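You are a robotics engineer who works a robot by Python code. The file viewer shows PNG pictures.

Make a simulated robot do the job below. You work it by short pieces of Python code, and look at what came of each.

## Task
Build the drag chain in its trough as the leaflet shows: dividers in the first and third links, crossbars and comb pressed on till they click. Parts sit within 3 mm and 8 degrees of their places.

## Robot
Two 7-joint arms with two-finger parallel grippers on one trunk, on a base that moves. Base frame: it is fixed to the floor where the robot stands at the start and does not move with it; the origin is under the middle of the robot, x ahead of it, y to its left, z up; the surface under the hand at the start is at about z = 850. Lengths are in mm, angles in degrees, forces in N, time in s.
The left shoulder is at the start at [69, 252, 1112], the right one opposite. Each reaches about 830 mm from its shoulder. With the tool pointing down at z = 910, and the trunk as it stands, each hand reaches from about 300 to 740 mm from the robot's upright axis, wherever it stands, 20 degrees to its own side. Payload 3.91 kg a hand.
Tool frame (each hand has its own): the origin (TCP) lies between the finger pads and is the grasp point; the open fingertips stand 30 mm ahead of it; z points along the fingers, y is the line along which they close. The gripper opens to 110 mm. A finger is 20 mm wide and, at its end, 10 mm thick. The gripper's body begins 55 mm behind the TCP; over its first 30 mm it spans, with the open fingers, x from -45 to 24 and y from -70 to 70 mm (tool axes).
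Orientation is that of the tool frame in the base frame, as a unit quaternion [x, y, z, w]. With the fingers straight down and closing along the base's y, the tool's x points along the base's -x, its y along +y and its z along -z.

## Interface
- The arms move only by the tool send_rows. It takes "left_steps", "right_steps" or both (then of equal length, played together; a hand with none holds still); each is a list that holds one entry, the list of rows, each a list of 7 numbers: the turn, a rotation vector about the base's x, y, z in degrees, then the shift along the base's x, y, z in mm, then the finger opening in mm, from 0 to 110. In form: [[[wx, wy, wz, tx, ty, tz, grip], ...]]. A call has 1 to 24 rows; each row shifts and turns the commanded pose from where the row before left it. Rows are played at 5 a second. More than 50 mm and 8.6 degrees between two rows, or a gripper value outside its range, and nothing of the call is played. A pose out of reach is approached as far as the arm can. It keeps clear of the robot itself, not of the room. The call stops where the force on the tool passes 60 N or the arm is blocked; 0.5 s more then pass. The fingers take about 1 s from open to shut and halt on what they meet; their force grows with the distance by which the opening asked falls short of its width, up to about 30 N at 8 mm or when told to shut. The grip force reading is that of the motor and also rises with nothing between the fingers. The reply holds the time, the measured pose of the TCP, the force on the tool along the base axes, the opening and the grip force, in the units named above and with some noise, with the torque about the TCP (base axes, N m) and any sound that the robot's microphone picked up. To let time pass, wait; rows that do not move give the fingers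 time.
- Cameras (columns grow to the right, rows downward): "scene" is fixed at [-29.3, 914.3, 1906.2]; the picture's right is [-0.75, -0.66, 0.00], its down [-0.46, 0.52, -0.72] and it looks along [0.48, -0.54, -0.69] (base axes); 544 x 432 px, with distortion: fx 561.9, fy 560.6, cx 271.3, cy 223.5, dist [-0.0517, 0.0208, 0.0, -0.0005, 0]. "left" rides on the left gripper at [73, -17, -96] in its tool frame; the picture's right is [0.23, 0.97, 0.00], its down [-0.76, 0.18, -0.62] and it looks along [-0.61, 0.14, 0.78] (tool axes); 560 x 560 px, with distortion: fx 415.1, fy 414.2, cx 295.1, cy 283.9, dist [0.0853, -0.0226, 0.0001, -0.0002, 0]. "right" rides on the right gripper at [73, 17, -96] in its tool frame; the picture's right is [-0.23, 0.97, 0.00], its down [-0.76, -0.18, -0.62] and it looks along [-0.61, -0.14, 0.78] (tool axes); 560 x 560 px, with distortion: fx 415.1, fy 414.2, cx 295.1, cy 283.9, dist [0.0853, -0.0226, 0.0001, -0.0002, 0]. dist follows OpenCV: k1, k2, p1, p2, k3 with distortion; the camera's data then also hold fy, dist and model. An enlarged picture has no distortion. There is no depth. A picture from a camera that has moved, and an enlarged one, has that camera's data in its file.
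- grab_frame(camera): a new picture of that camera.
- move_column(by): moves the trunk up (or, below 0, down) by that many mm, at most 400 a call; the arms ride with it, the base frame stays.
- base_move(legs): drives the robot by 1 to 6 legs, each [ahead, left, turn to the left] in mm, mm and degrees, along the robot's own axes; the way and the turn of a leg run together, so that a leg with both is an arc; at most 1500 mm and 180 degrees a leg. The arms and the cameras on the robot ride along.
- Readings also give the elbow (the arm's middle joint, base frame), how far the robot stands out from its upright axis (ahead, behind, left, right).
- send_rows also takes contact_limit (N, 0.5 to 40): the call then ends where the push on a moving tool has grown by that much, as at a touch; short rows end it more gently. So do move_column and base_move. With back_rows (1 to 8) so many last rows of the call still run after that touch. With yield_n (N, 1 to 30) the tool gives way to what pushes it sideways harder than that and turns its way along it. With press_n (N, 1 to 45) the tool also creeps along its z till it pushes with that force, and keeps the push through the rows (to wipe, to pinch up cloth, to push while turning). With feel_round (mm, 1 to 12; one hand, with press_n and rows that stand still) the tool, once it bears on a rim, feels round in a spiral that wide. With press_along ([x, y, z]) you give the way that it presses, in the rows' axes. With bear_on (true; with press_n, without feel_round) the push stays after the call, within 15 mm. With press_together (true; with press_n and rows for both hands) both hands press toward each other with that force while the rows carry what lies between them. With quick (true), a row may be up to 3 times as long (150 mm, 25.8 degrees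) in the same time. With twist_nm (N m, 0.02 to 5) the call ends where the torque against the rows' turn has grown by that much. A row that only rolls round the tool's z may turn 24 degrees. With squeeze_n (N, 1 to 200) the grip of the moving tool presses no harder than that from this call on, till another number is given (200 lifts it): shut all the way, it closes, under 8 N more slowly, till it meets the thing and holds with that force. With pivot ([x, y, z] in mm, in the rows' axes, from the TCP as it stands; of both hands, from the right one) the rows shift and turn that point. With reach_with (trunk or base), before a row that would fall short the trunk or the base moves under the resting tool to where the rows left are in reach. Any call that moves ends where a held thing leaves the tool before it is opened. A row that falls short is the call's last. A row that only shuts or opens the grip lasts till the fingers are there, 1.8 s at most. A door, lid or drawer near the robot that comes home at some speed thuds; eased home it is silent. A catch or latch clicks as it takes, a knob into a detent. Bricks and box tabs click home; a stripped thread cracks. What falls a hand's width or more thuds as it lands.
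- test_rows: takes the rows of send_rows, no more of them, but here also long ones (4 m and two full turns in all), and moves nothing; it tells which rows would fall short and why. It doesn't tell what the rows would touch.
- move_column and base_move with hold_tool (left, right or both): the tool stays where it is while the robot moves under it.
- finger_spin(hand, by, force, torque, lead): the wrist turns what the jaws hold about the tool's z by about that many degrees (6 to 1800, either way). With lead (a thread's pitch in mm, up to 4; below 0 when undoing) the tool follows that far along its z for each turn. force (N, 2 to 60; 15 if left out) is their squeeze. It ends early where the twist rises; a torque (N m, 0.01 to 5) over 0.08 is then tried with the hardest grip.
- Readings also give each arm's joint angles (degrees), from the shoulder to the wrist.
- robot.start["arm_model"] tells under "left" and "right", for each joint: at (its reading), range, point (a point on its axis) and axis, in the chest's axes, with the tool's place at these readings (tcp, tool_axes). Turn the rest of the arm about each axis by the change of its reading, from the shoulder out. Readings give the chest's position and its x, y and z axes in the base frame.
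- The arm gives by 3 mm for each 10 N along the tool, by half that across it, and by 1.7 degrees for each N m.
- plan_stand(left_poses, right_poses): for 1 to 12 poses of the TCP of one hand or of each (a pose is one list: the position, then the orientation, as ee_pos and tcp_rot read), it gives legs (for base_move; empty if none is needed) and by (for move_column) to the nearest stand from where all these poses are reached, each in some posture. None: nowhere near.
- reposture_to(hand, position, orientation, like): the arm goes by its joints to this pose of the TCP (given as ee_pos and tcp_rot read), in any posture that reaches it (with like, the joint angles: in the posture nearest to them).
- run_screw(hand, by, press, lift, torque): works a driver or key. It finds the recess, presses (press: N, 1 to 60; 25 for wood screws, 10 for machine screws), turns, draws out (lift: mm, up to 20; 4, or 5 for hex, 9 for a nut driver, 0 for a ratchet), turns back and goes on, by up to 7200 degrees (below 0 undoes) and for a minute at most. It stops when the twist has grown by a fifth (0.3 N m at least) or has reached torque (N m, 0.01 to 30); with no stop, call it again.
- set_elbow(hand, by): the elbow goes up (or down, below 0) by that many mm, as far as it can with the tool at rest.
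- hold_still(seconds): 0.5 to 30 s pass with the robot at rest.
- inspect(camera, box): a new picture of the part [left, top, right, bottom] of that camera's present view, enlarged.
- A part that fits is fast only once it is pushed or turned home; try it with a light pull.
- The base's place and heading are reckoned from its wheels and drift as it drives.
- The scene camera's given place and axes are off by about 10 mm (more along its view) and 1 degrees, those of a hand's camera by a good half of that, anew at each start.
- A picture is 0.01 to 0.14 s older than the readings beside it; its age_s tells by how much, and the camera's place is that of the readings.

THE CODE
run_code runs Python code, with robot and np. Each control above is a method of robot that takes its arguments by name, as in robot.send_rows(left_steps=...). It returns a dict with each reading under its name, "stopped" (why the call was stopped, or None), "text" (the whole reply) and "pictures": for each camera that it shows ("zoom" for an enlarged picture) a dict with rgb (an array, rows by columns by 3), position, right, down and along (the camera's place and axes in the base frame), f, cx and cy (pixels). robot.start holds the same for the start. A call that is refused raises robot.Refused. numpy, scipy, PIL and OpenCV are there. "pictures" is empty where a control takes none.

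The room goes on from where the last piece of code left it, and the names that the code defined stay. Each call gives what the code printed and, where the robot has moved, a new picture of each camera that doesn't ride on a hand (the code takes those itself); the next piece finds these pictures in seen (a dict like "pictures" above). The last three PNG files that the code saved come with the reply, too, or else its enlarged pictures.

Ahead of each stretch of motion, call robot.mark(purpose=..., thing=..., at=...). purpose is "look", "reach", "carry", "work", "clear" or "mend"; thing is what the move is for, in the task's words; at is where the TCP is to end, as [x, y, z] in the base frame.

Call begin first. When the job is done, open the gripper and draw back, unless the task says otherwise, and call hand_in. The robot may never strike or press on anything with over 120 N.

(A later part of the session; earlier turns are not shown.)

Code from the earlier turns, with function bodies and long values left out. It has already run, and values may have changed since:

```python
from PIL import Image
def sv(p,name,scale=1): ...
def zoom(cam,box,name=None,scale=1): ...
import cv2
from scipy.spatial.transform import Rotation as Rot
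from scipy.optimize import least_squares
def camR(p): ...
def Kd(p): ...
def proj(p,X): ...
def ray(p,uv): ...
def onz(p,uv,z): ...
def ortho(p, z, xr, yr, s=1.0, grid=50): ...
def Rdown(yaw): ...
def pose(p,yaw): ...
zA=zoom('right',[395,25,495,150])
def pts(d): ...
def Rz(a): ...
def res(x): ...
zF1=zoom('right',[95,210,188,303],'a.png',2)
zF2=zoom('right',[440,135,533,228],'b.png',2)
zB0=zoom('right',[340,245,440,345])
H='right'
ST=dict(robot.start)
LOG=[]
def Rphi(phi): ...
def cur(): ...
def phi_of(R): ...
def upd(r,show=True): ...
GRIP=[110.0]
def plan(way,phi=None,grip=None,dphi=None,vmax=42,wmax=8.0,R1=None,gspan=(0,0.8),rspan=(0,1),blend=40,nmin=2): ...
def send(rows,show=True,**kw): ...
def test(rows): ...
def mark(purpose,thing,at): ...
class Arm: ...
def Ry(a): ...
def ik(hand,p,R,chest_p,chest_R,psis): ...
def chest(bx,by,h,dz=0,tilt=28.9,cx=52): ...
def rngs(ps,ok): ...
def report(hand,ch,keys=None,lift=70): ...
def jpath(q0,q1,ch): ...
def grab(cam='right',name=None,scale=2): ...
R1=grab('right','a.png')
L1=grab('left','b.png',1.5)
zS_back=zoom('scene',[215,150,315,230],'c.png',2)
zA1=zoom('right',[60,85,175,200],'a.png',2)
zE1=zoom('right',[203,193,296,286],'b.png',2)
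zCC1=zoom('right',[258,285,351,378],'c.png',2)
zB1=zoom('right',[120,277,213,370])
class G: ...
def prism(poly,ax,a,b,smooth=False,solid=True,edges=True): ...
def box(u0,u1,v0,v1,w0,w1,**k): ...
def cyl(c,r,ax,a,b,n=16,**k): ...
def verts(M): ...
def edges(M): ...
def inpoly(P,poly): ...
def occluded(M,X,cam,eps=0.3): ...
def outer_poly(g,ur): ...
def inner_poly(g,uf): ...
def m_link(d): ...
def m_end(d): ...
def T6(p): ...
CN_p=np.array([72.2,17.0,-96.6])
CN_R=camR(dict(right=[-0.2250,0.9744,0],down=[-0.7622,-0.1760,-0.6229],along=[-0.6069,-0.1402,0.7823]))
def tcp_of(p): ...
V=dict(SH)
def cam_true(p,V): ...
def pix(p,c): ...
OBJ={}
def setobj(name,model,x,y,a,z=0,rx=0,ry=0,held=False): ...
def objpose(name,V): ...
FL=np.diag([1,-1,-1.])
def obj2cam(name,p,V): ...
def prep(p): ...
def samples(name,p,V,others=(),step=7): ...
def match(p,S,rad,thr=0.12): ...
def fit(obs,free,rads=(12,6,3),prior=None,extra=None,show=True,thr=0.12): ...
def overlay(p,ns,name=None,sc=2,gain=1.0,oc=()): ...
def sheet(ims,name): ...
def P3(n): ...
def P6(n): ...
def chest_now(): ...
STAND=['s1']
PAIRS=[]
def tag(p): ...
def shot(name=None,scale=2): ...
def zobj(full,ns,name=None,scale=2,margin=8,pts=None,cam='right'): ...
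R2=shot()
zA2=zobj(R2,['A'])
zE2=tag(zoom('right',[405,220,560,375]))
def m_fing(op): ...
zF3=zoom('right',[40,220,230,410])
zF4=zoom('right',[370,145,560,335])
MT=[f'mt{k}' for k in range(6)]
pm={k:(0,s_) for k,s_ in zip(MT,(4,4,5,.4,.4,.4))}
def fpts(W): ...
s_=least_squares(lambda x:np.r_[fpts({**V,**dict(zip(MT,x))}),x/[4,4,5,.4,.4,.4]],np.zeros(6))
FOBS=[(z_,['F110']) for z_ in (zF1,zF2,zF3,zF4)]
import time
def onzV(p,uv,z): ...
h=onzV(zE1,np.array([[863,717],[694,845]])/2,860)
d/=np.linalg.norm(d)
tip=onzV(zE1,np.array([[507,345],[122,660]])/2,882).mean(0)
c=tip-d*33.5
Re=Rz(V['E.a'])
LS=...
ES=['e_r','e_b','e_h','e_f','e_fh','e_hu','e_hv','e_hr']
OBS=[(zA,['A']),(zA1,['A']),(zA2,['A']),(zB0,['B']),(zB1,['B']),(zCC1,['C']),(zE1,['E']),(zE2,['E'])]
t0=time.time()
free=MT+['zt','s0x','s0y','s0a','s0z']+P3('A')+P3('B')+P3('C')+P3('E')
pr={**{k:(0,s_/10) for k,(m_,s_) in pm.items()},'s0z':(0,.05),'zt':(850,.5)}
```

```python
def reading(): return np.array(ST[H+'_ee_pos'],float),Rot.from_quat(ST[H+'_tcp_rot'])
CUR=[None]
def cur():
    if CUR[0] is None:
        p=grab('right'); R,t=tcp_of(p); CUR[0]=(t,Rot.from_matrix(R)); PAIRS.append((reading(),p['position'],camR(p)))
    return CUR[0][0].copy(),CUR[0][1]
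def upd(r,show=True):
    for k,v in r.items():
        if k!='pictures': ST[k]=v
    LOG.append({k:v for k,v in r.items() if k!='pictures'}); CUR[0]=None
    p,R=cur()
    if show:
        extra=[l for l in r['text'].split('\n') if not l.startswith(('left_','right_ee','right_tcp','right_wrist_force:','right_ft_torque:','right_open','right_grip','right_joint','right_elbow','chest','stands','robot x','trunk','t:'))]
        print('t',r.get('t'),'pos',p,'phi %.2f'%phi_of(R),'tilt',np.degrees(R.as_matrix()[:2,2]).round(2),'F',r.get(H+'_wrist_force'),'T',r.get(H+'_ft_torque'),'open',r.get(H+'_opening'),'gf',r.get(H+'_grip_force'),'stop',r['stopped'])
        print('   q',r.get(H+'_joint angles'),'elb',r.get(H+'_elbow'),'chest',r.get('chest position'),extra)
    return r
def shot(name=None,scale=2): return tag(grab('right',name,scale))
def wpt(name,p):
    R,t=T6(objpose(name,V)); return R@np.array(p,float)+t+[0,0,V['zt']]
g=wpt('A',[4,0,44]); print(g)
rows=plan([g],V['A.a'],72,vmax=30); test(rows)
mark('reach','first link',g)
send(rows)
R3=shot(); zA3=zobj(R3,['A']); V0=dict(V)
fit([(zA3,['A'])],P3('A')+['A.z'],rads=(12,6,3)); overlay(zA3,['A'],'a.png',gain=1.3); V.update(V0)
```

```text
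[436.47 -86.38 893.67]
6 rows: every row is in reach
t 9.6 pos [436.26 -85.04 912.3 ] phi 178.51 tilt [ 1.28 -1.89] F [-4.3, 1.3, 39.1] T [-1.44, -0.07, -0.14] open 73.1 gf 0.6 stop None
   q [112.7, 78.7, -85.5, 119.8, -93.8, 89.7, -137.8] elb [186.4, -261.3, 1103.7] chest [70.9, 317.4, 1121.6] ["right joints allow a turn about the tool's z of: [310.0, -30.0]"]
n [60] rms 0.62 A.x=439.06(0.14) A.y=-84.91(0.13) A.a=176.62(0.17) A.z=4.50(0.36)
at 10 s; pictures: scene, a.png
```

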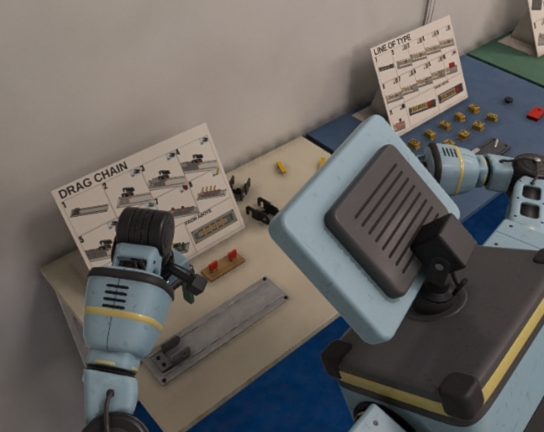

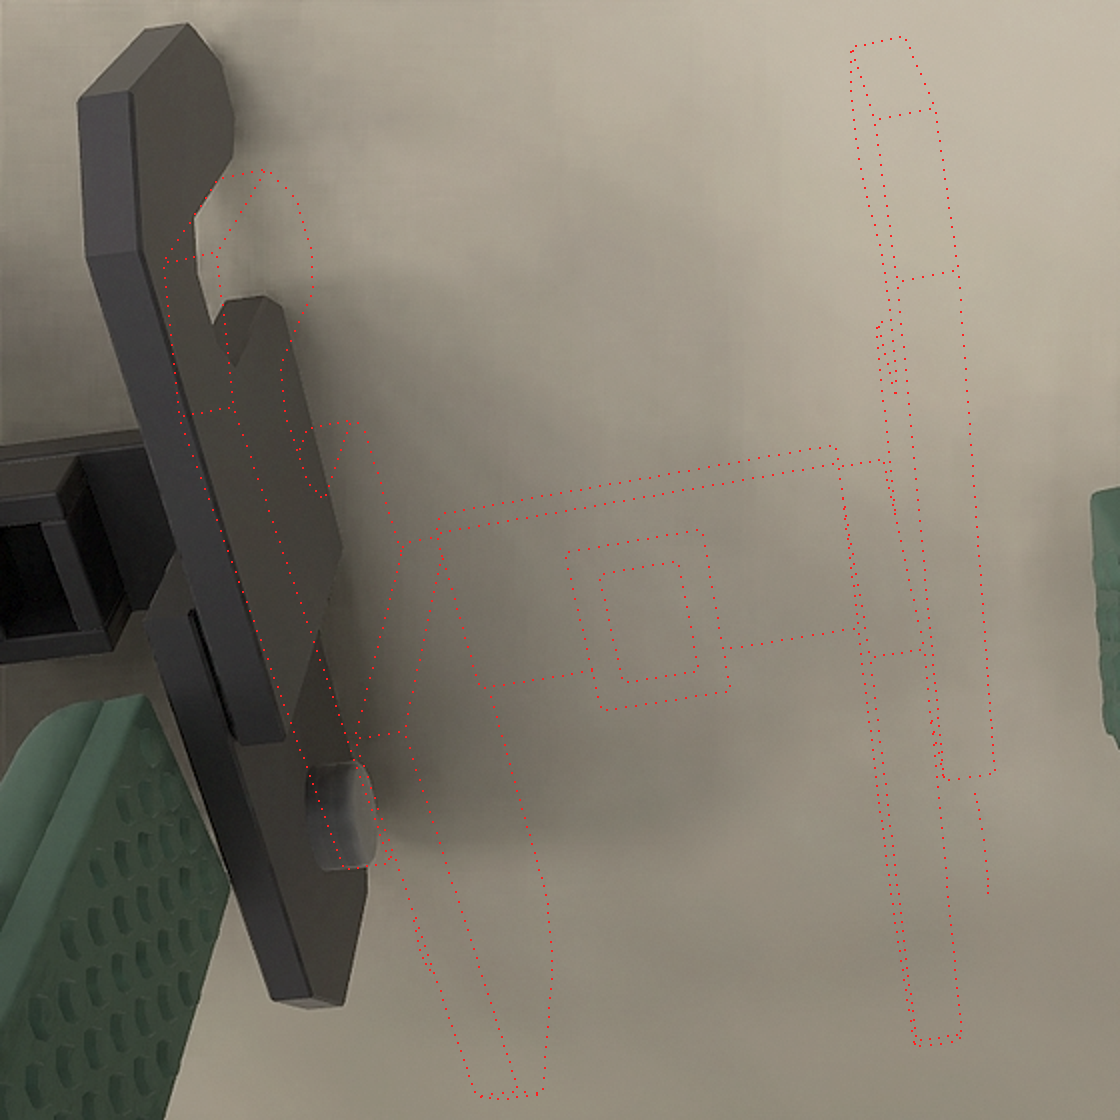

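```python
print(LOG[-1]['text']); print(LOG[-2]['text']); print(np.array(rows))
overlay(R3,['A'],'a.png')
R3b=shot(); overlay(R3b,['A'],'b.png'); print(R3['position'],R3b['position'],zA3['position'],R3['age_s'])
L2=grab('left'); sheet([Image.fromarray(L1['rgb']),Image.fromarray(L2['rgb'])],'c.png')
```

```text
t: 9.6
left_ee_pos: [505.6, 561.8, 1126.5]
left_tcp_rot: [0.0, 1.0, -0.001, 0.001]
left_wrist_force: [0.1, -0.5, 0.4]
left_ft_torque: [-0.05, -0.02, 0.03]
left_opening: 110.1
left_grip_force: 0.0
left_joint angles: [131.7, 44.5, -72.0, 98.0, 104.1, -115.1, 58.2]
left_elbow: [337.4, 776.5, 1178.7]
right_ee_pos: [436.2, -84.1, 912.7]
right_tcp_rot: [0.012, 1.0, -0.016, 0.011]
right_wrist_force: [-4.3, 1.3, 39.1]
right_ft_torque: [-1.44, -0.07, -0.14]
right_opening: 73.1
right_grip_force: 0.6
right_joint angles: [112.7, 78.7, -85.5, 119.8, -93.8, 89.7, -137.8]
right_elbow: [186.4, -261.3, 1103.7]
right joints allow a turn about the tool's z of: [310.0, -30.0]
trunk travel left (down, up): [-376.0, 138.0]
robot x, y, heading: [22.7, 316.0, -0.1]
stands out: [536.0, 301.0, 543.0, 639.0]
chest position: [70.9, 317.4, 1121.6]
chest axes: [[0.877, -0.0028, -0.4804], [0.0021, 1.0, -0.002], [0.4804, 0.0007, 0.877]]
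t: 8.1
left_ee_pos: [509.4, 558.7, 1125.9]
left_tcp_rot: [-0.001, 1.0, -0.001, 0.0]
left_wrist_force: [-0.3, -0.2, 0.7]
left_ft_torque: [0.03, 0.0, 0.02]
left_opening: 110.1
left_grip_force: 0.1
left_joint angles: [131.9, 44.4, -71.9, 97.9, 104.2, -115.2, 58.3]
left_elbow: [343.4, 779.0, 1178.0]
right_ee_pos: [436.9, -85.7, 978.8]
right_tcp_rot: [0.014, 1.0, -0.001, -0.002]
right_wrist_force: [0.1, 0.0, 0.9]
right_ft_torque: [-0.04, 0.0, -0.03]
right_opening: 109.9
right_grip_force: 0.1
right_joint angles: [118.2, 77.9, -78.6, 117.8, -85.1, 99.8, -138.3]
right_elbow: [185.9, -256.8, 1117.4]
trunk travel left (down, up): [-376.0, 138.0]
robot x, y, heading: [22.8, 316.0, -0.1]
stands out: [539.0, 299.0, 540.0, 641.0]
chest position: [72.7, 314.6, 1120.5]
chest axes: [[0.8755, -0.0017, -0.4833], [0.002, 1.0, 0.0], [0.4833, -0.0009, 0.8755]]
[[  0.02  -0.01   0.02  -0.07  -0.    -6.42 106.46]
 [  0.04  -0.02   0.06  -0.16  -0.01 -15.6   97.87]
 [  0.06  -0.03   0.09  -0.23  -0.02 -22.94  85.24]
 [  0.06  -0.03   0.09  -0.23  -0.02 -22.94  72.61]
 [  0.04  -0.02   0.05  -0.14  -0.01 -13.77  72.  ]
 [  0.01  -0.01   0.02  -0.05  -0.    -4.59  72.  ]]
[ 362.4  -63.  1006.6] [ 362.4  -63.  1006.6] [ 362.4  -63.  1006.6] 0.031
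at 10 s; pictures: a.png, b.png, c.png
```

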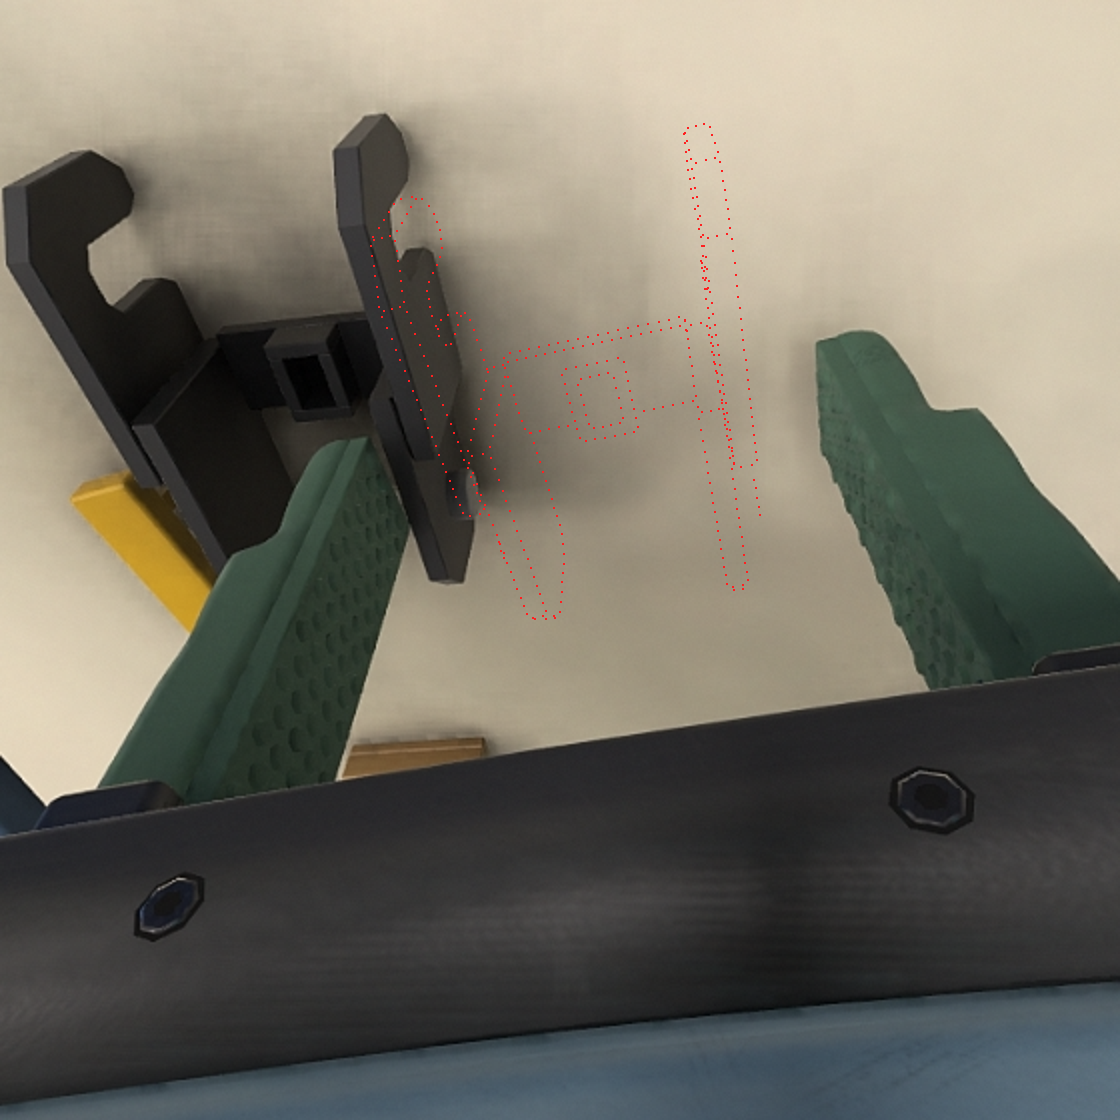

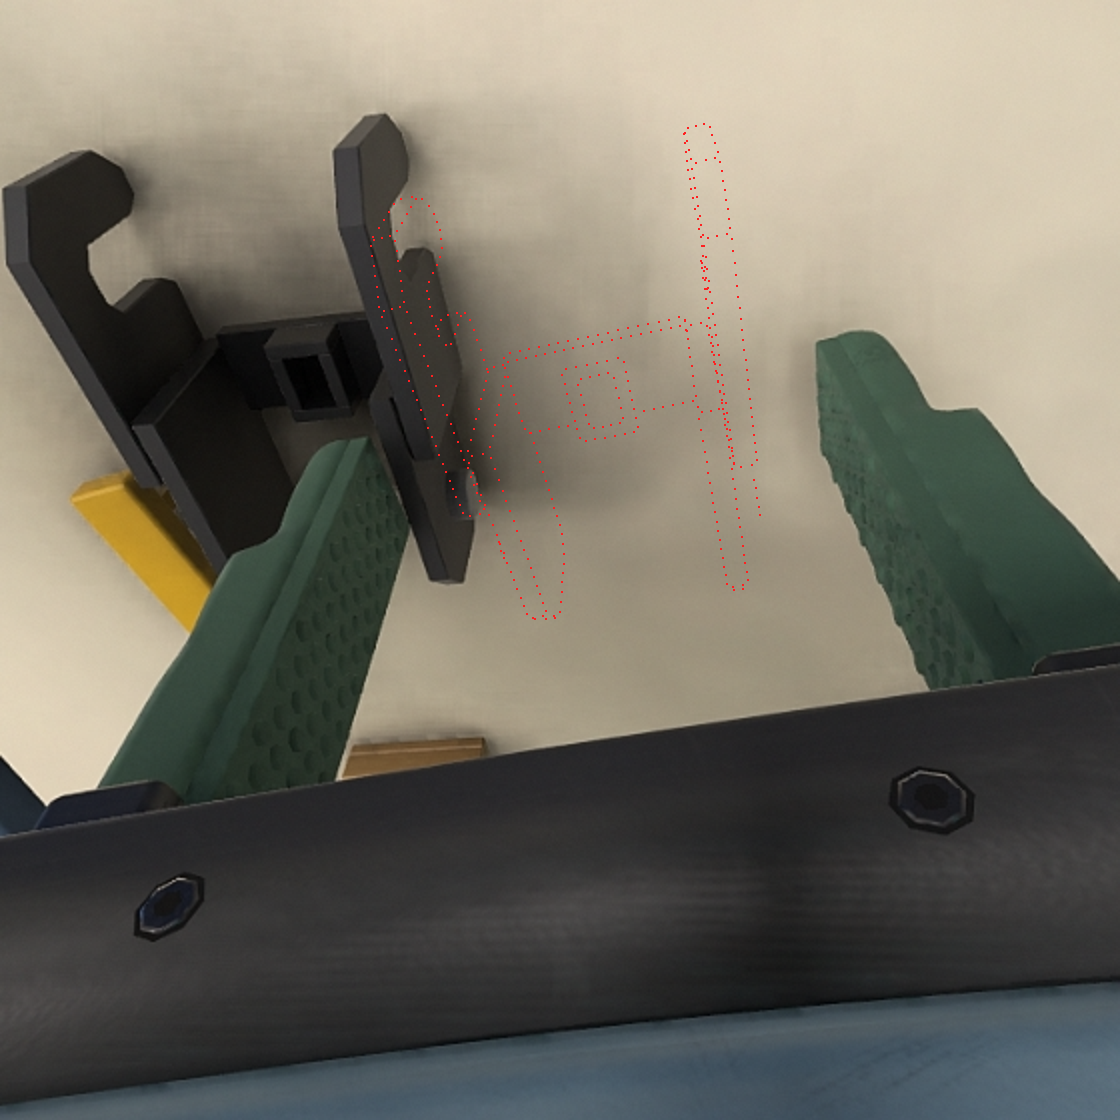

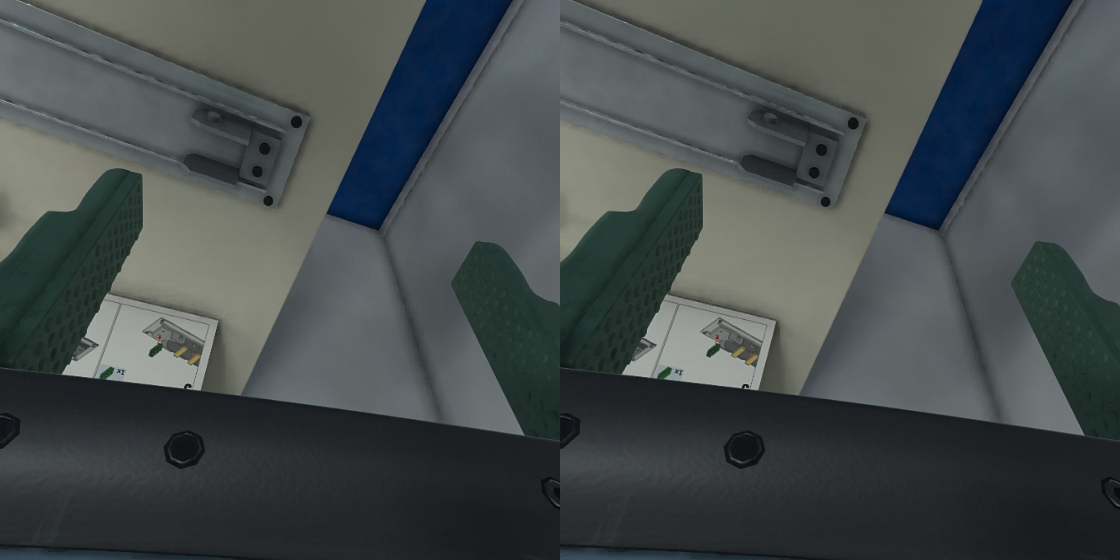

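```python
c=onzV(R3,[[312/2,380/2]],861.5)[0]; d=onzV(R3,np.array([[432,458],[353,228]])/2,883.5); d=d[1]-d[0]
setobj('A2',m_link,c[0],c[1],np.degrees(np.arctan2(d[1],d[0]))%360); print(objpose('A2',V))
fit([(R3,['A2'])],P3('A2'),rads=(12,6,3))
g=wpt('A2',[4,0,44]); p,_=cur(); print(g)
# commanded pose is still the grasp pose (z=893.7, upright): plan from it
CUR[0]=(np.array([436.47,-86.38,893.67]),Rphi(178.55))
pre=np.array([g[0],g[1],932.])
rows=plan([[436.47,-86.38,935],pre],V['A2.a'],76,vmax=22,blend=12,rspan=(.4,1)); print(np.array(rows)); test(rows)
mark('mend','first link',pre)
send(rows)
R4=shot(); zA4=zobj(R4,['A2'])
fit([(zA4,['A2'])],P3('A2')+['A2.z'],rads=(12,6,3)); overlay(R4,['A2'],'a.png',gain=1.3)
```

```text
[423.47714686538643, -138.43271366262115, 0.0, 174.82216603910672, 0.0, 0.0]
n [341] rms 0.35 A2.x=423.97(0.01) A2.y=-139.29(0.01) A2.a=173.11(0.03)
[ 420.   -138.81  893.67]
[[  0.     0.     0.     0.     0.     5.28  72.29]
 [  0.     0.     0.     0.     0.    12.83  73.01]
 [  0.     0.    -0.11  -0.9   -2.85  18.    74.06]
 [  0.     0.    -1.9   -5.41 -17.22   4.    75.11]
 [  0.     0.    -1.9   -5.65 -17.98  -0.96  76.  ]
 [  0.     0.    -1.14  -3.39 -10.78  -0.62  76.  ]
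 [  0.     0.    -0.38  -1.13  -3.59  -0.21  76.  ]]
7 rows: every row is in reach
t 11.3 pos [ 419.25 -137.75  930.72] phi 173.32 tilt [0.13 0.31] F [1.0, 0.1, 1.5] T [0.01, -0.01, -0.03] open 76.3 gf 0.1 stop None
   q [113.0, 86.5, -82.1, 117.0, -89.2, 91.7, -143.1] elb [138.0, -265.5, 1109.4] chest [72.1, 314.2, 1120.8] ["right joints allow a turn about the tool's z of: [310.0, -30.0]"]
n [697] rms 0.44 A2.x=423.52(0.01) A2.y=-138.78(0.01) A2.a=173.24(0.01) A2.z=-1.74(0.03)
at 11 s; pictures: scene, a.png
```

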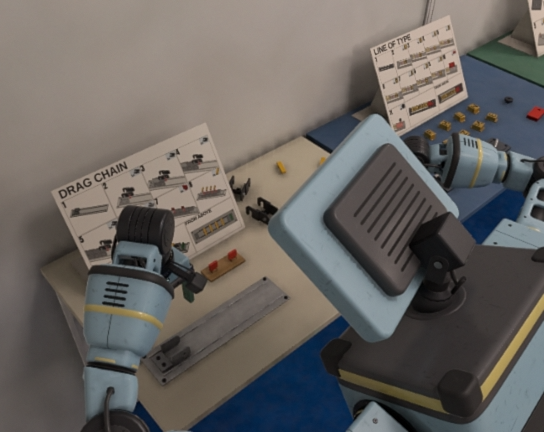

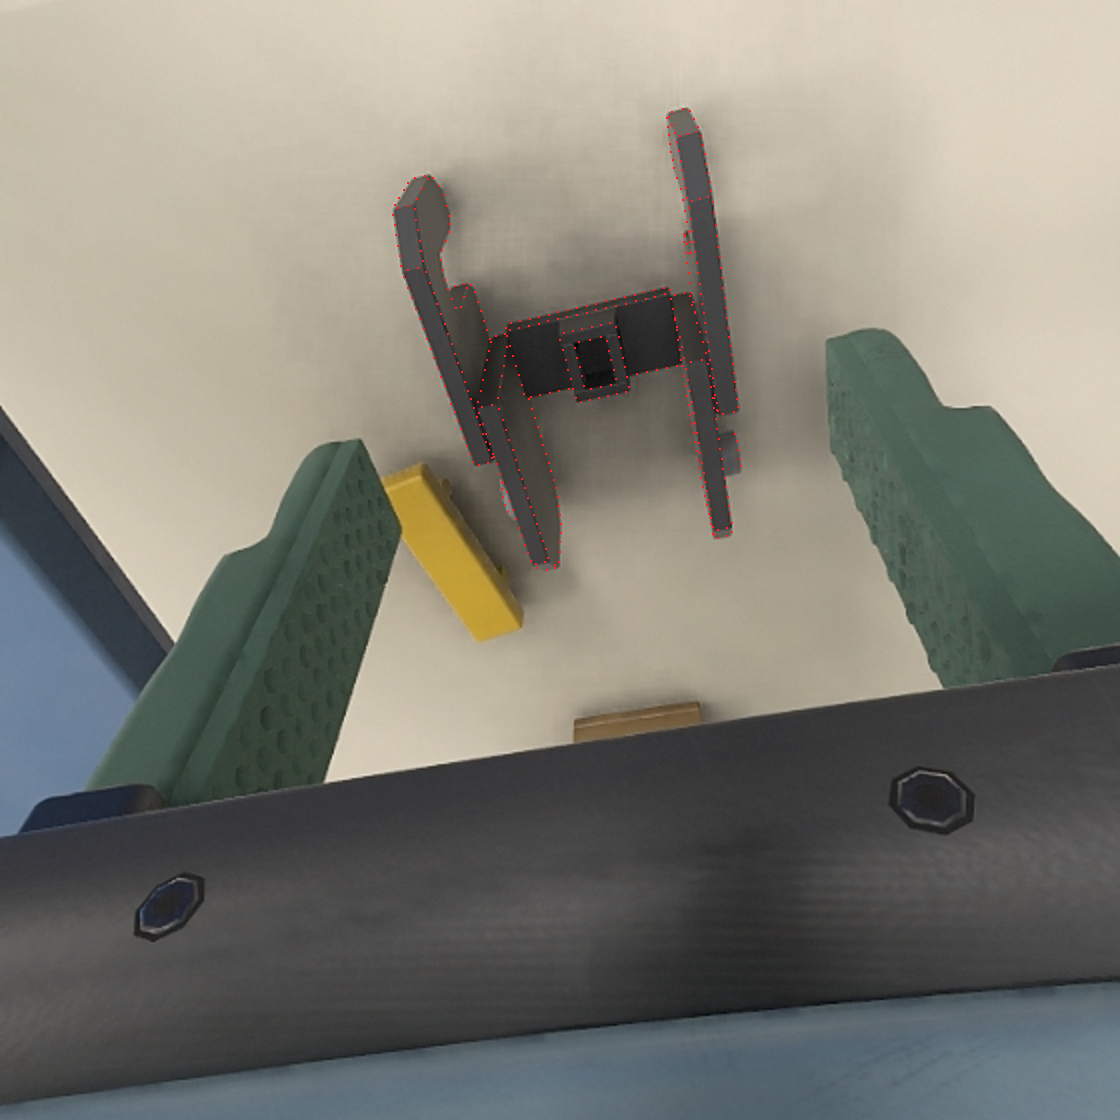

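```python
V['A2.z']=0
g=wpt('A2',[4,0,44]); rows=plan([g],V['A2.a'],70,vmax=15); test(rows)
mark('reach','first link',g)
r=send(rows,contact_limit=8)
R5=shot(); zA5=zobj(R5,['A2'])
fit([(zA5,['A2'])],P3('A2')+['A2.z'],rads=(12,6,3)); overlay(R5,['A2'],'a.png',gain=1.3)
def still(grip,n=1): return [[0,0,0,0,0,0,float(grip)] for _ in range(n)]
def to_held(src,name,model):
    p,R=cur(); Rh=R.as_matrix()@FL; Ro,to=T6(objpose(src,V)); to=to+[0,0,V['zt']]
    t=Rh.T@(to-p); Q=Rh.T@Ro; a=np.degrees(np.arctan2(Q[1,0],Q[0,0])); rv=np.degrees(Rot.from_matrix(Rz(-a)@Q).as_rotvec())
    setobj(name,model,t[0],t[1],a,t[2],rv[0],rv[1],held=True)
if not r['stopped'] and abs(V['A2.y']+138.8)<2:
    send(still(0))
    R6=shot(); to_held('A2','hA',m_link); print(objpose('hA',V)); zA6=zobj(R6,['hA'])
    fit([(zA6,['hA'])],P6('hA'),rads=(12,6,3)); overlay(zA6,['hA'],'b.png',gain=1.3)
```

```text
4 rows: every row is in reach
t 13.3 pos [ 418.8  -138.25  895.55] phi 173.39 tilt [0.14 0.26] F [0.0, -0.5, -0.2] T [0.0, 0.02, 0.01] open 69.0 gf 0.2 stop None
   q [108.8, 86.2, -84.3, 116.6, -92.4, 86.2, -143.2] elb [141.6, -269.4, 1106.5] chest [72.2, 314.2, 1120.8] ["right joints allow a turn about the tool's z of: [310.0, -30.0]"]
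n [758] rms 0.46 A2.x=422.39(0.01) A2.y=-138.93(0.01) A2.a=173.28(0.01) A2.z=-0.18(0.02)
t 14.4 pos [ 419.24 -138.05  895.83] phi 173.37 tilt [ 0.05 -0.37] F [0.1, -0.2, 1.0] T [0.04, 0.02, 0.0] open 52.0 gf 30.1 stop None
   q [108.7, 86.1, -84.2, 116.9, -92.8, 86.7, -142.8] elb [141.9, -270.5, 1104.0] chest [72.1, 314.2, 1120.8] ['right_mean force: [0.01, -0.08, 0.36]', "right joints allow a turn about the tool's z of: [310.0, -30.0]"]
[-3.151192271451715, 0.21338861641670634, -46.349270680590344, -0.08466768493682211, -0.36527619356367136, -0.09628050356629157]
n [712] rms 0.47 hA.x=-4.16(0.02) hA.y=0.16(0.01) hA.z=-46.23(0.02) hA.a=-0.15(0.01) hA.p=-0.02(0.03) hA.q=0.31(0.04)
at 14 s; pictures: scene, a.png, b.png
```

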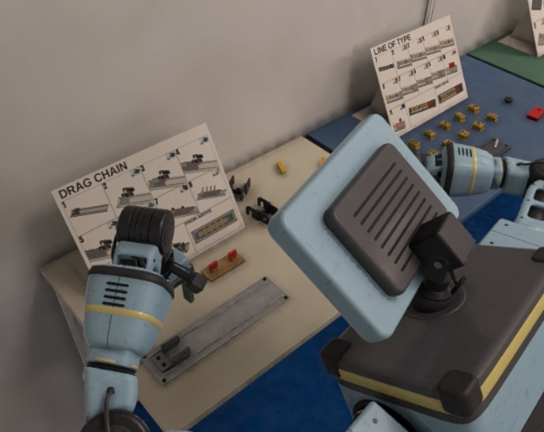

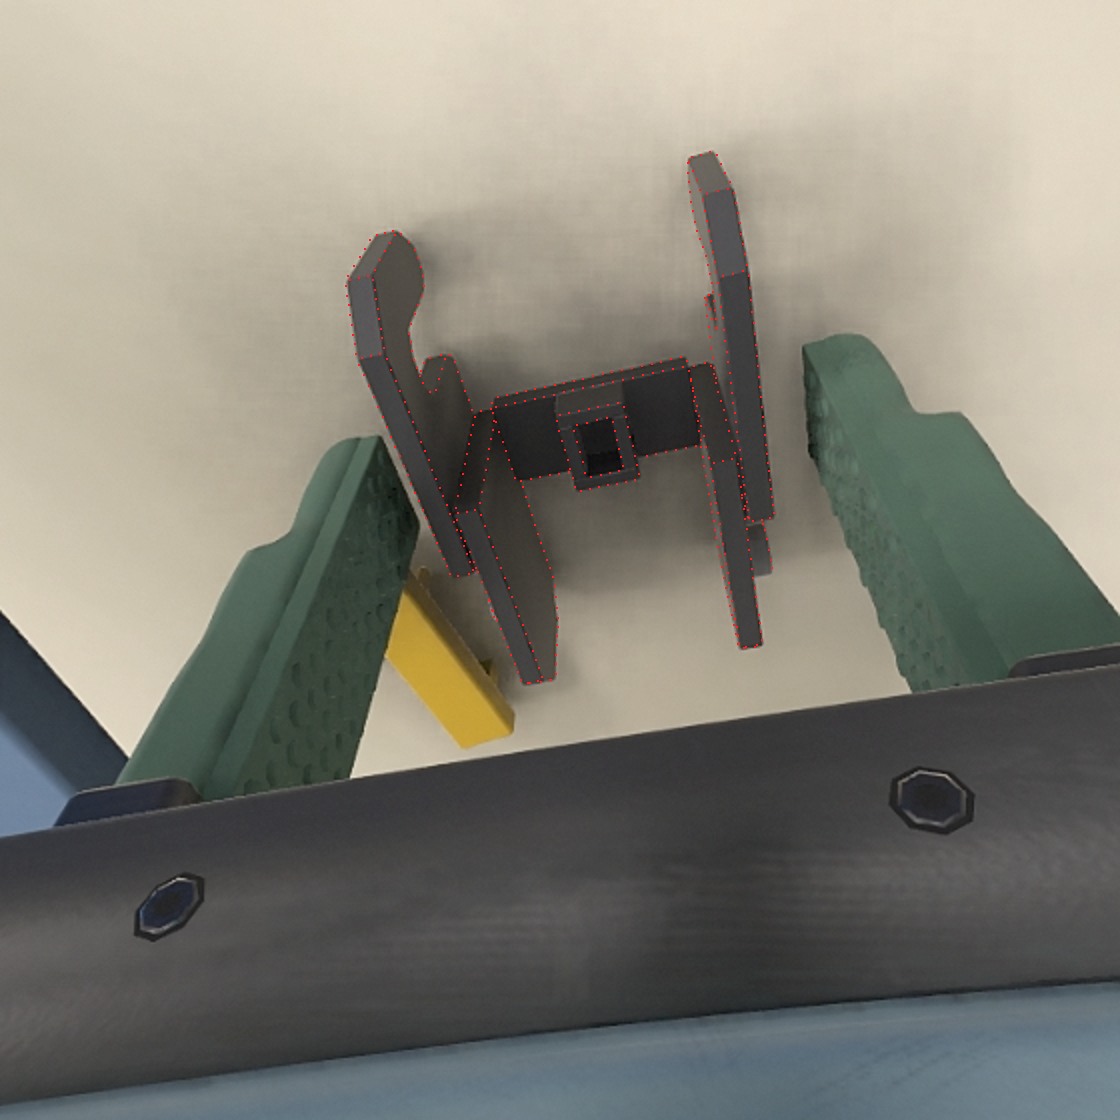

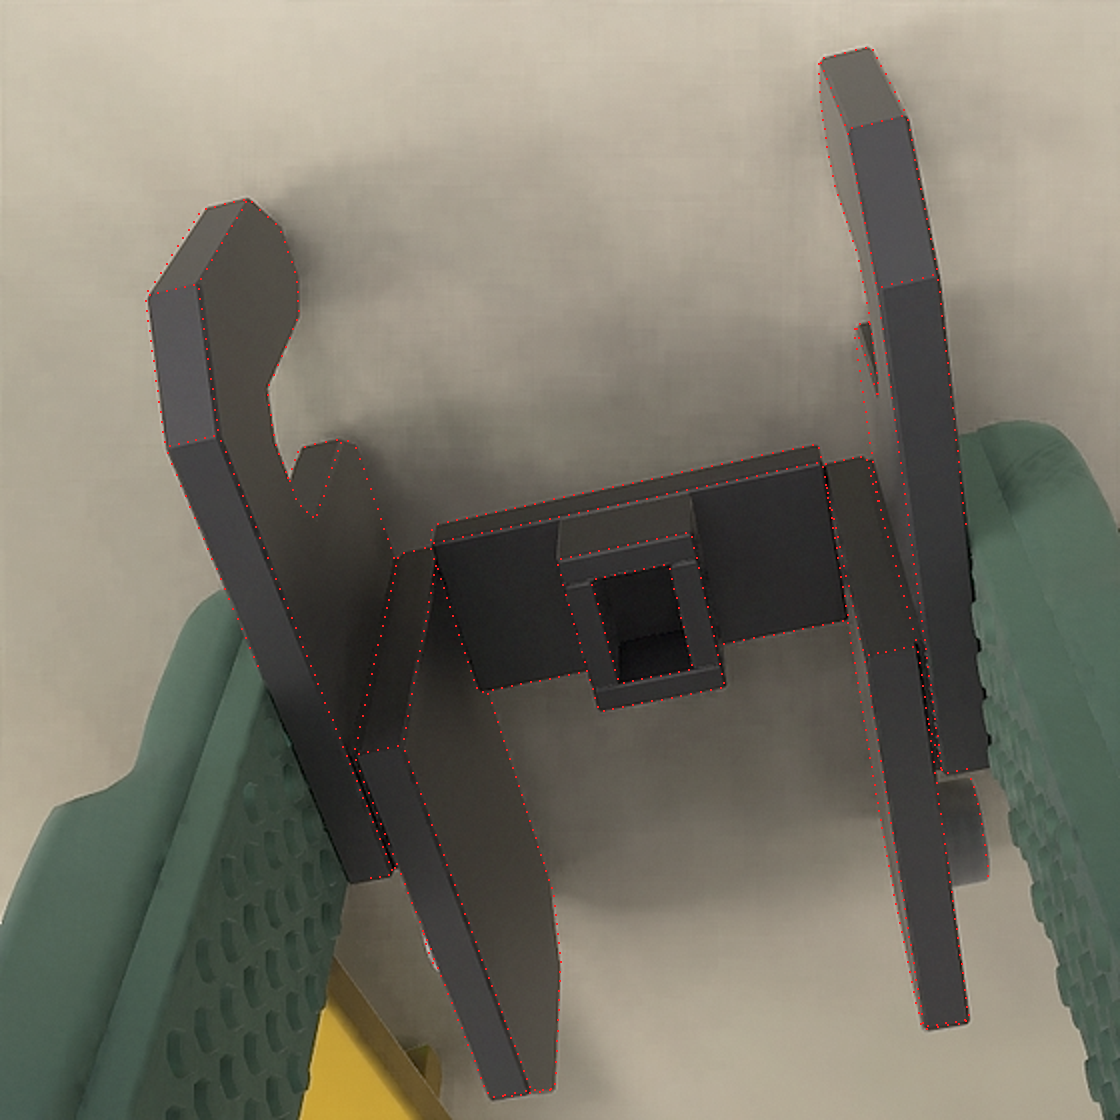

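```python
CMD=[np.array([437,-86,980.])+[-0.88,-0.07,-86.27]+[-16.47,-52.43,38.33], Rot.from_euler('z',-5.44,degrees=True)*Rot.from_rotvec(np.radians([.23,-.12,.33]))*Rphi(178.6)]
def adv(rows):
    for w in rows: CMD[0]=CMD[0]+w[3:6]; CMD[1]=Rot.from_rotvec(np.radians(w[:3]))*CMD[1]
adv(rows); print(CMD[0],phi_of(CMD[1]),np.degrees(CMD[1].as_matrix()[:2,2]))
def cur(): return CMD[0].copy(),CMD[1]
def meas():
    p=grab('right'); R,t=tcp_of(p); a,Ra=reading(); PAIRS.append((reading(),p['position'],camR(p)))
    return (t+a)/2,Rot.concatenate([Rot.from_matrix(R),Ra]).mean()
def upd(r,show=True):
    for k,v in r.items():
        if k!='pictures': ST[k]=v
    LOG.append({k:v for k,v in r.items() if k!='pictures'})
    p,R=meas(); ST['meas']=(p,R)
    if show:
        extra=[l for l in r['text'].split('\n') if not l.startswith(('left_','right_ee','right_tcp','right_wrist_force:','right_ft_torque:','right_open','right_grip','right_joint','right joints','right_elbow','chest','stands','robot x','trunk','t:'))]
        print('t',r.get('t'),'pos',p,'phi %.2f'%phi_of(R),'meas-cmd',p-CMD[0],np.degrees((R*CMD[1].inv()).as_rotvec()),'F',r.get(H+'_wrist_force'),'T',r.get(H+'_ft_torque'),'open',r.get(H+'_opening'),'gf',r.get(H+'_grip_force'),'stop',r['stopped'])
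        print('   q',r.get(H+'_joint angles'),'elb',r.get(H+'_elbow'),'chest',r.get('chest position'),extra)
    return r
def send(rows,show=True,**kw):
    for i in range(0,len(rows),24):
        r=robot.send_rows(**{H+'_steps':[rows[i:i+24]]},**kw); GRIP[0]=rows[i:i+24][-1][6]; adv(rows[i:i+24])
        upd(r,show)
        if r['stopped'] or any(k in kw for k in ('press_n','yield_n','feel_round')): CMD[0]=ST['meas'][0].copy()
        if r['stopped']: break
    return r
def tag(p):
    p['stand']=STAND[0]; p['open']=ST['right_opening']; p['raw']=(p['position'],camR(p))
    t,R=cur(); R=R.as_matrix(); C=R@CN_R; p['position']=t+R@CN_p; p['right'],p['down'],p['along']=C.T; return p
def zobj(full,ns,name=None,scale=2,margin=8,pts=None,cam='right'):
    if pts is None:
        uv=np.vstack([pix(full,verts(OBJ[n]['model'](V))@obj2cam(n,full,V)[0].T+obj2cam(n,full,V)[1]) for n in ns])
    else:
        R,t=obj2cam(ns[0],full,V); uv=pix(full,np.array(pts,float)@R.T+t)
    h,w=full['rgb'].shape[:2]
    lo=np.clip(uv.min(0)-margin,0,[w,h]); hi=np.clip(uv.max(0)+margin,0,[w,h]); c=(lo+hi)/2; s_=min(max((hi-lo)[0]/w,(hi-lo)[1]/h,1/6),1); sz=np.array([w,h])*s_
    c=np.clip(c,sz/2,[w,h]-sz/2); z=zoom(cam,np.r_[c-sz/2,c+sz/2],name,scale)
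    for k in ('stand','open','mount'):
        if k in full: z[k]=full[k]
    return tag(z) if cam=='right' else z
print('fixed pin',onz(L1,np.array([[320,175]])/1.5,870),'screws',onz(L1,np.array([[445,182],[402,301]])/1.5,855),onzV(R1,np.array([[864,271],[848,410]])/2,855))
e=onz(zS_back,np.array([[692,127],[747,236]])/2,862); print(e,np.degrees(np.arctan2(*(e[0]-e[1])[1::-1])))
def seqtest(st,seq):
    bx,by,bh=ST['robot x, y, heading']; p0,R0_=cur(); ph0=phi_of(R0_)%360 if phi_of(R0_)<-100 else phi_of(R0_); rows=[]
    for k,(p,ph) in enumerate(seq):
        if p is None: p=p0+[0,0,70]; ph=ph0
        else: p=Rz(bh-st[2])@(np.array(p,float)-[st[0],st[1],0])+[bx,by,0]; ph=ph+bh-st[2]
        rows.append([0,0,float(ph-ph0)]+[float(v) for v in p-p0]+[0]); p0,ph0=p,ph
    print(st,robot.test_rows(right_steps=[rows])['text'])
def dn(p,ph,up=70): return [((p[0],p[1],p[2]+up),ph),(p,ph),((p[0],p[1],p[2]+up),ph)]
Lk=lambda i,z=899:(570-5.5*i,487-49.7*i,z)
s1=[(None,0)]+dn(Lk(0),83.5)+dn((682,-151,895),-34)+dn(Lk(1),83.5)+dn((850,15,895),-25)+dn(Lk(3),83.5)
s2=[(None,0)]+dn(Lk(3),83.5)+dn((578,3,895),208)+dn(Lk(4),83.5)+dn((690,290,905),83.5)+dn(Lk(0),83.5)+dn((460,-192,885),96)+dn(Lk(0,920),83.5)
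s3=[(None,0)]+dn(Lk(0),83.5)+dn((680,-245,885),135)+dn(Lk(1,920),83.5)+dn((760,-260,885),30)+dn(Lk(2,920),83.5)
s4=[(None,0)]+dn(Lk(2),83.5)+dn((834,-148,885),60)+dn(Lk(3,920),83.5)+dn((578,-172,895),83.5)+dn(Lk(4.6),83.5)
for st in ((175,310,8),(185,315,5)):
    for s_ in (s1,s2,s3,s4): seqtest(st,s_)
```

```text
[ 419.94 -139.06  895.01] 173.40388259690303 [ 0.01 -0.1 ]
fixed pin [[555.93 500.69 870.  ]] screws [[548.3  568.31 855.  ]
 [626.76 558.23 855.  ]] [[504.77 220.78 855.  ]
 [582.48 210.36 855.  ]]
[[ 859.44 -122.11  862.  ]
 [ 816.02  -95.18  862.  ]] -31.80026437144319
(175, 310, 8) every row is in reach
(175, 310, 8) right hand would fall short: row 17, 18, 19, 20 (row 17: joint 4 at its end (1 is at the shoulder); short by 345.0 mm and 6.0 degrees; another posture of the arm reaches the last pose; with reach_with the robot looks for a place from which the rows are in reach)
Traceback (most recent call last):
  File "code29", line 57, in <module>
    for s_ in (s1,s2,s3,s4): seqtest(st,s_)
                             ~~~~~~~^^^^^^^
  File "code29", line 49, in seqtest
    print(st,robot.test_rows(right_steps=[rows])['text'])
             ~~~~~~~~~~~~~~~^^^^^^^^^^^^^^^^^^^^
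Refused: row 14 goes too far
at 14 s; pictures: scene
```

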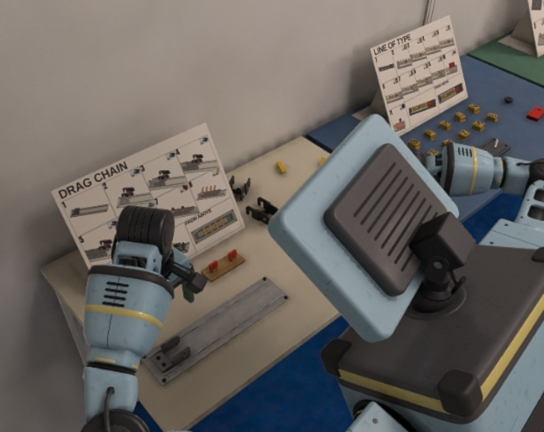

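```python
Lk=lambda i,z=899:(579.5-6.2*i,477-49.6*i,z)
via=lambda ph:[((650,60,980),ph)]
s1=[(None,0)]+dn(Lk(0),83)+dn((682,-151,895),-34)+dn(Lk(1),83)+dn((850,15,895),-25)+dn(Lk(3),83)
s2=[(None,0)]+dn(Lk(3),83)+dn((578,3,895),208)+dn(Lk(4),83)+dn((690,290,905),83)+dn(Lk(2),83)+via(90)+dn((460,-192,885),96)+via(90)+dn(Lk(0,920),83)[:2]
s3=[(None,0)]+dn(Lk(0,920),83)[:1]+dn((680,-245,885),135)+dn(Lk(1,920),83)+dn((760,-260,885),30)+dn(Lk(2,920),83)[:1]
s4=[(None,0)]+dn(Lk(2),83)[:1]+dn((838,-150,885),58)+dn(Lk(3,920),83)+dn((578,-172,895),83)+dn(Lk(4.6),83)
for st in ((175,310,8),(190,310,6)):
    for s_ in (s1,s2,s3,s4):
        try: seqtest(st,s_)
        except robot.Refused as e: print(e)
```

```text
(175, 310, 8) every row is in reach
(175, 310, 8) every row is in reach
(175, 310, 8) every row is in reach
(175, 310, 8) every row is in reach
(190, 310, 6) every row is in reach
(190, 310, 6) every row is in reach
(190, 310, 6) every row is in reach
(190, 310, 6) every row is in reach
at 14 s; pictures: scene
```

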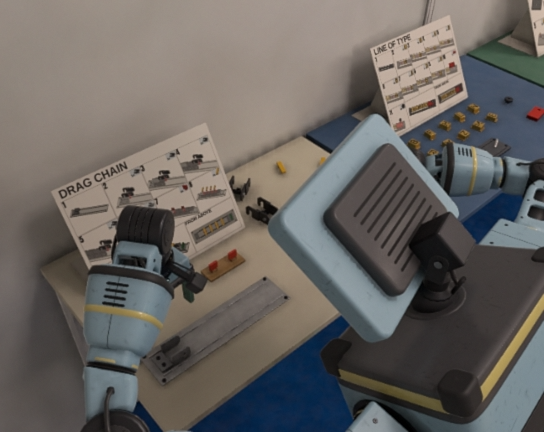

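```python
p,_=cur()
rows=plan([[p[0],p[1],965],[470,130,968],[437,432,965]],76,0,blend=25,rspan=(.08,1)); n=len(rows); print(n)
w=np.zeros(n); w[2:11]=np.hanning(11)[1:-1]; w/=w.sum()
lrows=[[0,0,0,0.,float(75*k),0.,110.] for k in w]
print(robot.test_rows(right_steps=[rows],left_steps=[lrows])['text'])
```

```text
18
every row is in reach
at 14 s; pictures: scene
```

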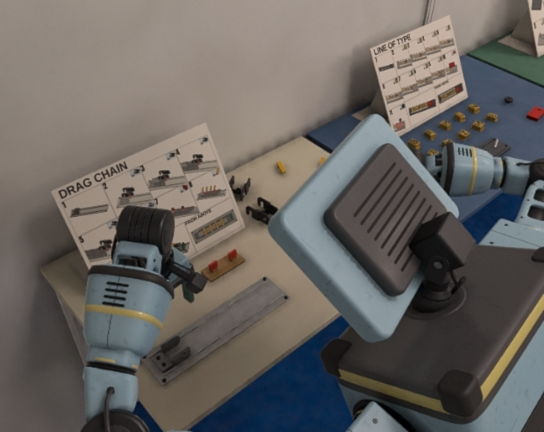

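```python
mark('carry','first link',[579,477,899])
r=send(rows,left_steps=[lrows]); print(r['left_ee_pos'],r['left_elbow'],r['stands out'],r['robot x, y, heading'])
R7=shot(); overlay(R7,['hA'],'a.png',gain=1.2)
```

```text
t 18.5 pos [437.03 433.49 964.82] phi 76.00 meas-cmd [ 0.03  1.49 -0.18] [ 0.06 -0.2  -0.  ] F [-0.2, -0.3, -1.1] T [-0.01, -0.02, -0.01] open 52.0 gf 29.8 stop None
   q [122.9, -5.8, -86.8, 86.0, -86.4, 93.0, 15.9] elb [416.0, 124.8, 1134.8] chest [72.2, 314.2, 1120.8] ["left joints allow a turn about the tool's z of: [220.0, -130.0]"]
[509.2, 635.2, 1126.4] [287.9, 820.9, 1201.9] [540.0, 299.0, 574.0, 312.0] [22.8, 316.0, -0.1]
at 18 s; pictures: scene, a.png
```

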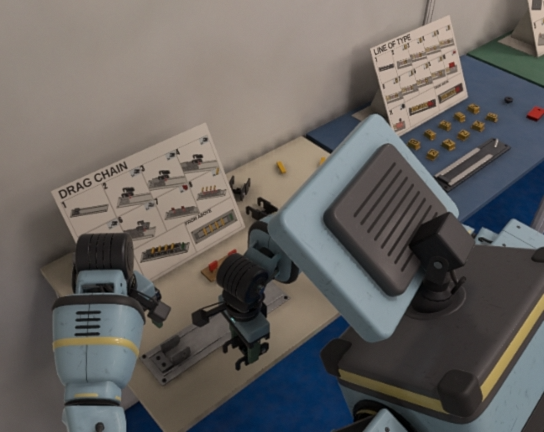

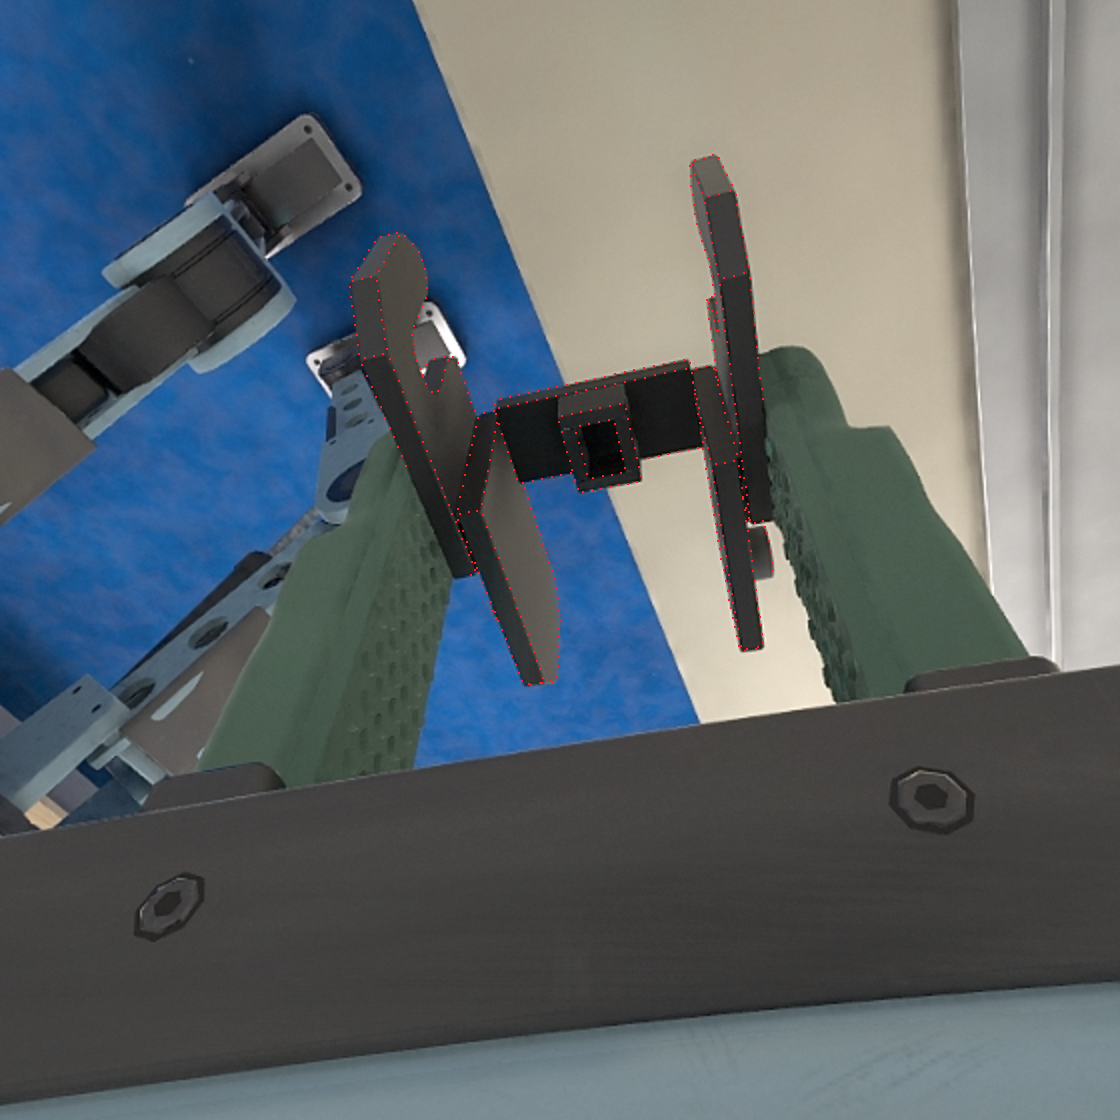

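```python
print(onzV(R7,np.array([[297,300],[95,440],[115,680]])/2,np.array([450,650,800])))
b0=ST['robot x, y, heading']
r=robot.base_move(legs=[[158,-15,7]]); b1=r['robot x, y, heading']
dh=b1[2]-b0[2]; CMD[0]=Rz(dh)@(CMD[0]-[b0[0],b0[1],0])+[b1[0],b1[1],0]; CMD[1]=Rot.from_euler('z',dh,degrees=True)*CMD[1]
upd(r); print(b1,r['stands out'],r['left_ee_pos'],r['left_elbow'])
STAND[0]='s2'
R8=shot(); overlay(R8,['hA'],'a.png',gain=1.2)
```

```text
[[173.36 389.02 450.  ]
 [122.1  410.37 650.  ]
 [164.63 351.82 800.  ]]
t 20.2 pos [575.75 476.89 964.21] phi 83.03 meas-cmd [ 1.46  3.28 -0.79] [ 0.11 -0.13 -0.07] F [0.1, -1.0, -1.0] T [0.02, -0.03, -0.01] open 52.0 gf 29.4 stop None
   q [122.9, -5.8, -86.8, 86.0, -86.4, 93.0, 15.8] elb [595.3, 170.2, 1136.9] chest [227.9, 313.7, 1120.5] []
[177.6, 307.3, 7.0] [541.0, 299.0, 574.0, 312.0] [623.6, 684.8, 1125.2] [383.2, 840.2, 1202.8]
at 20 s; pictures: scene, a.png
```

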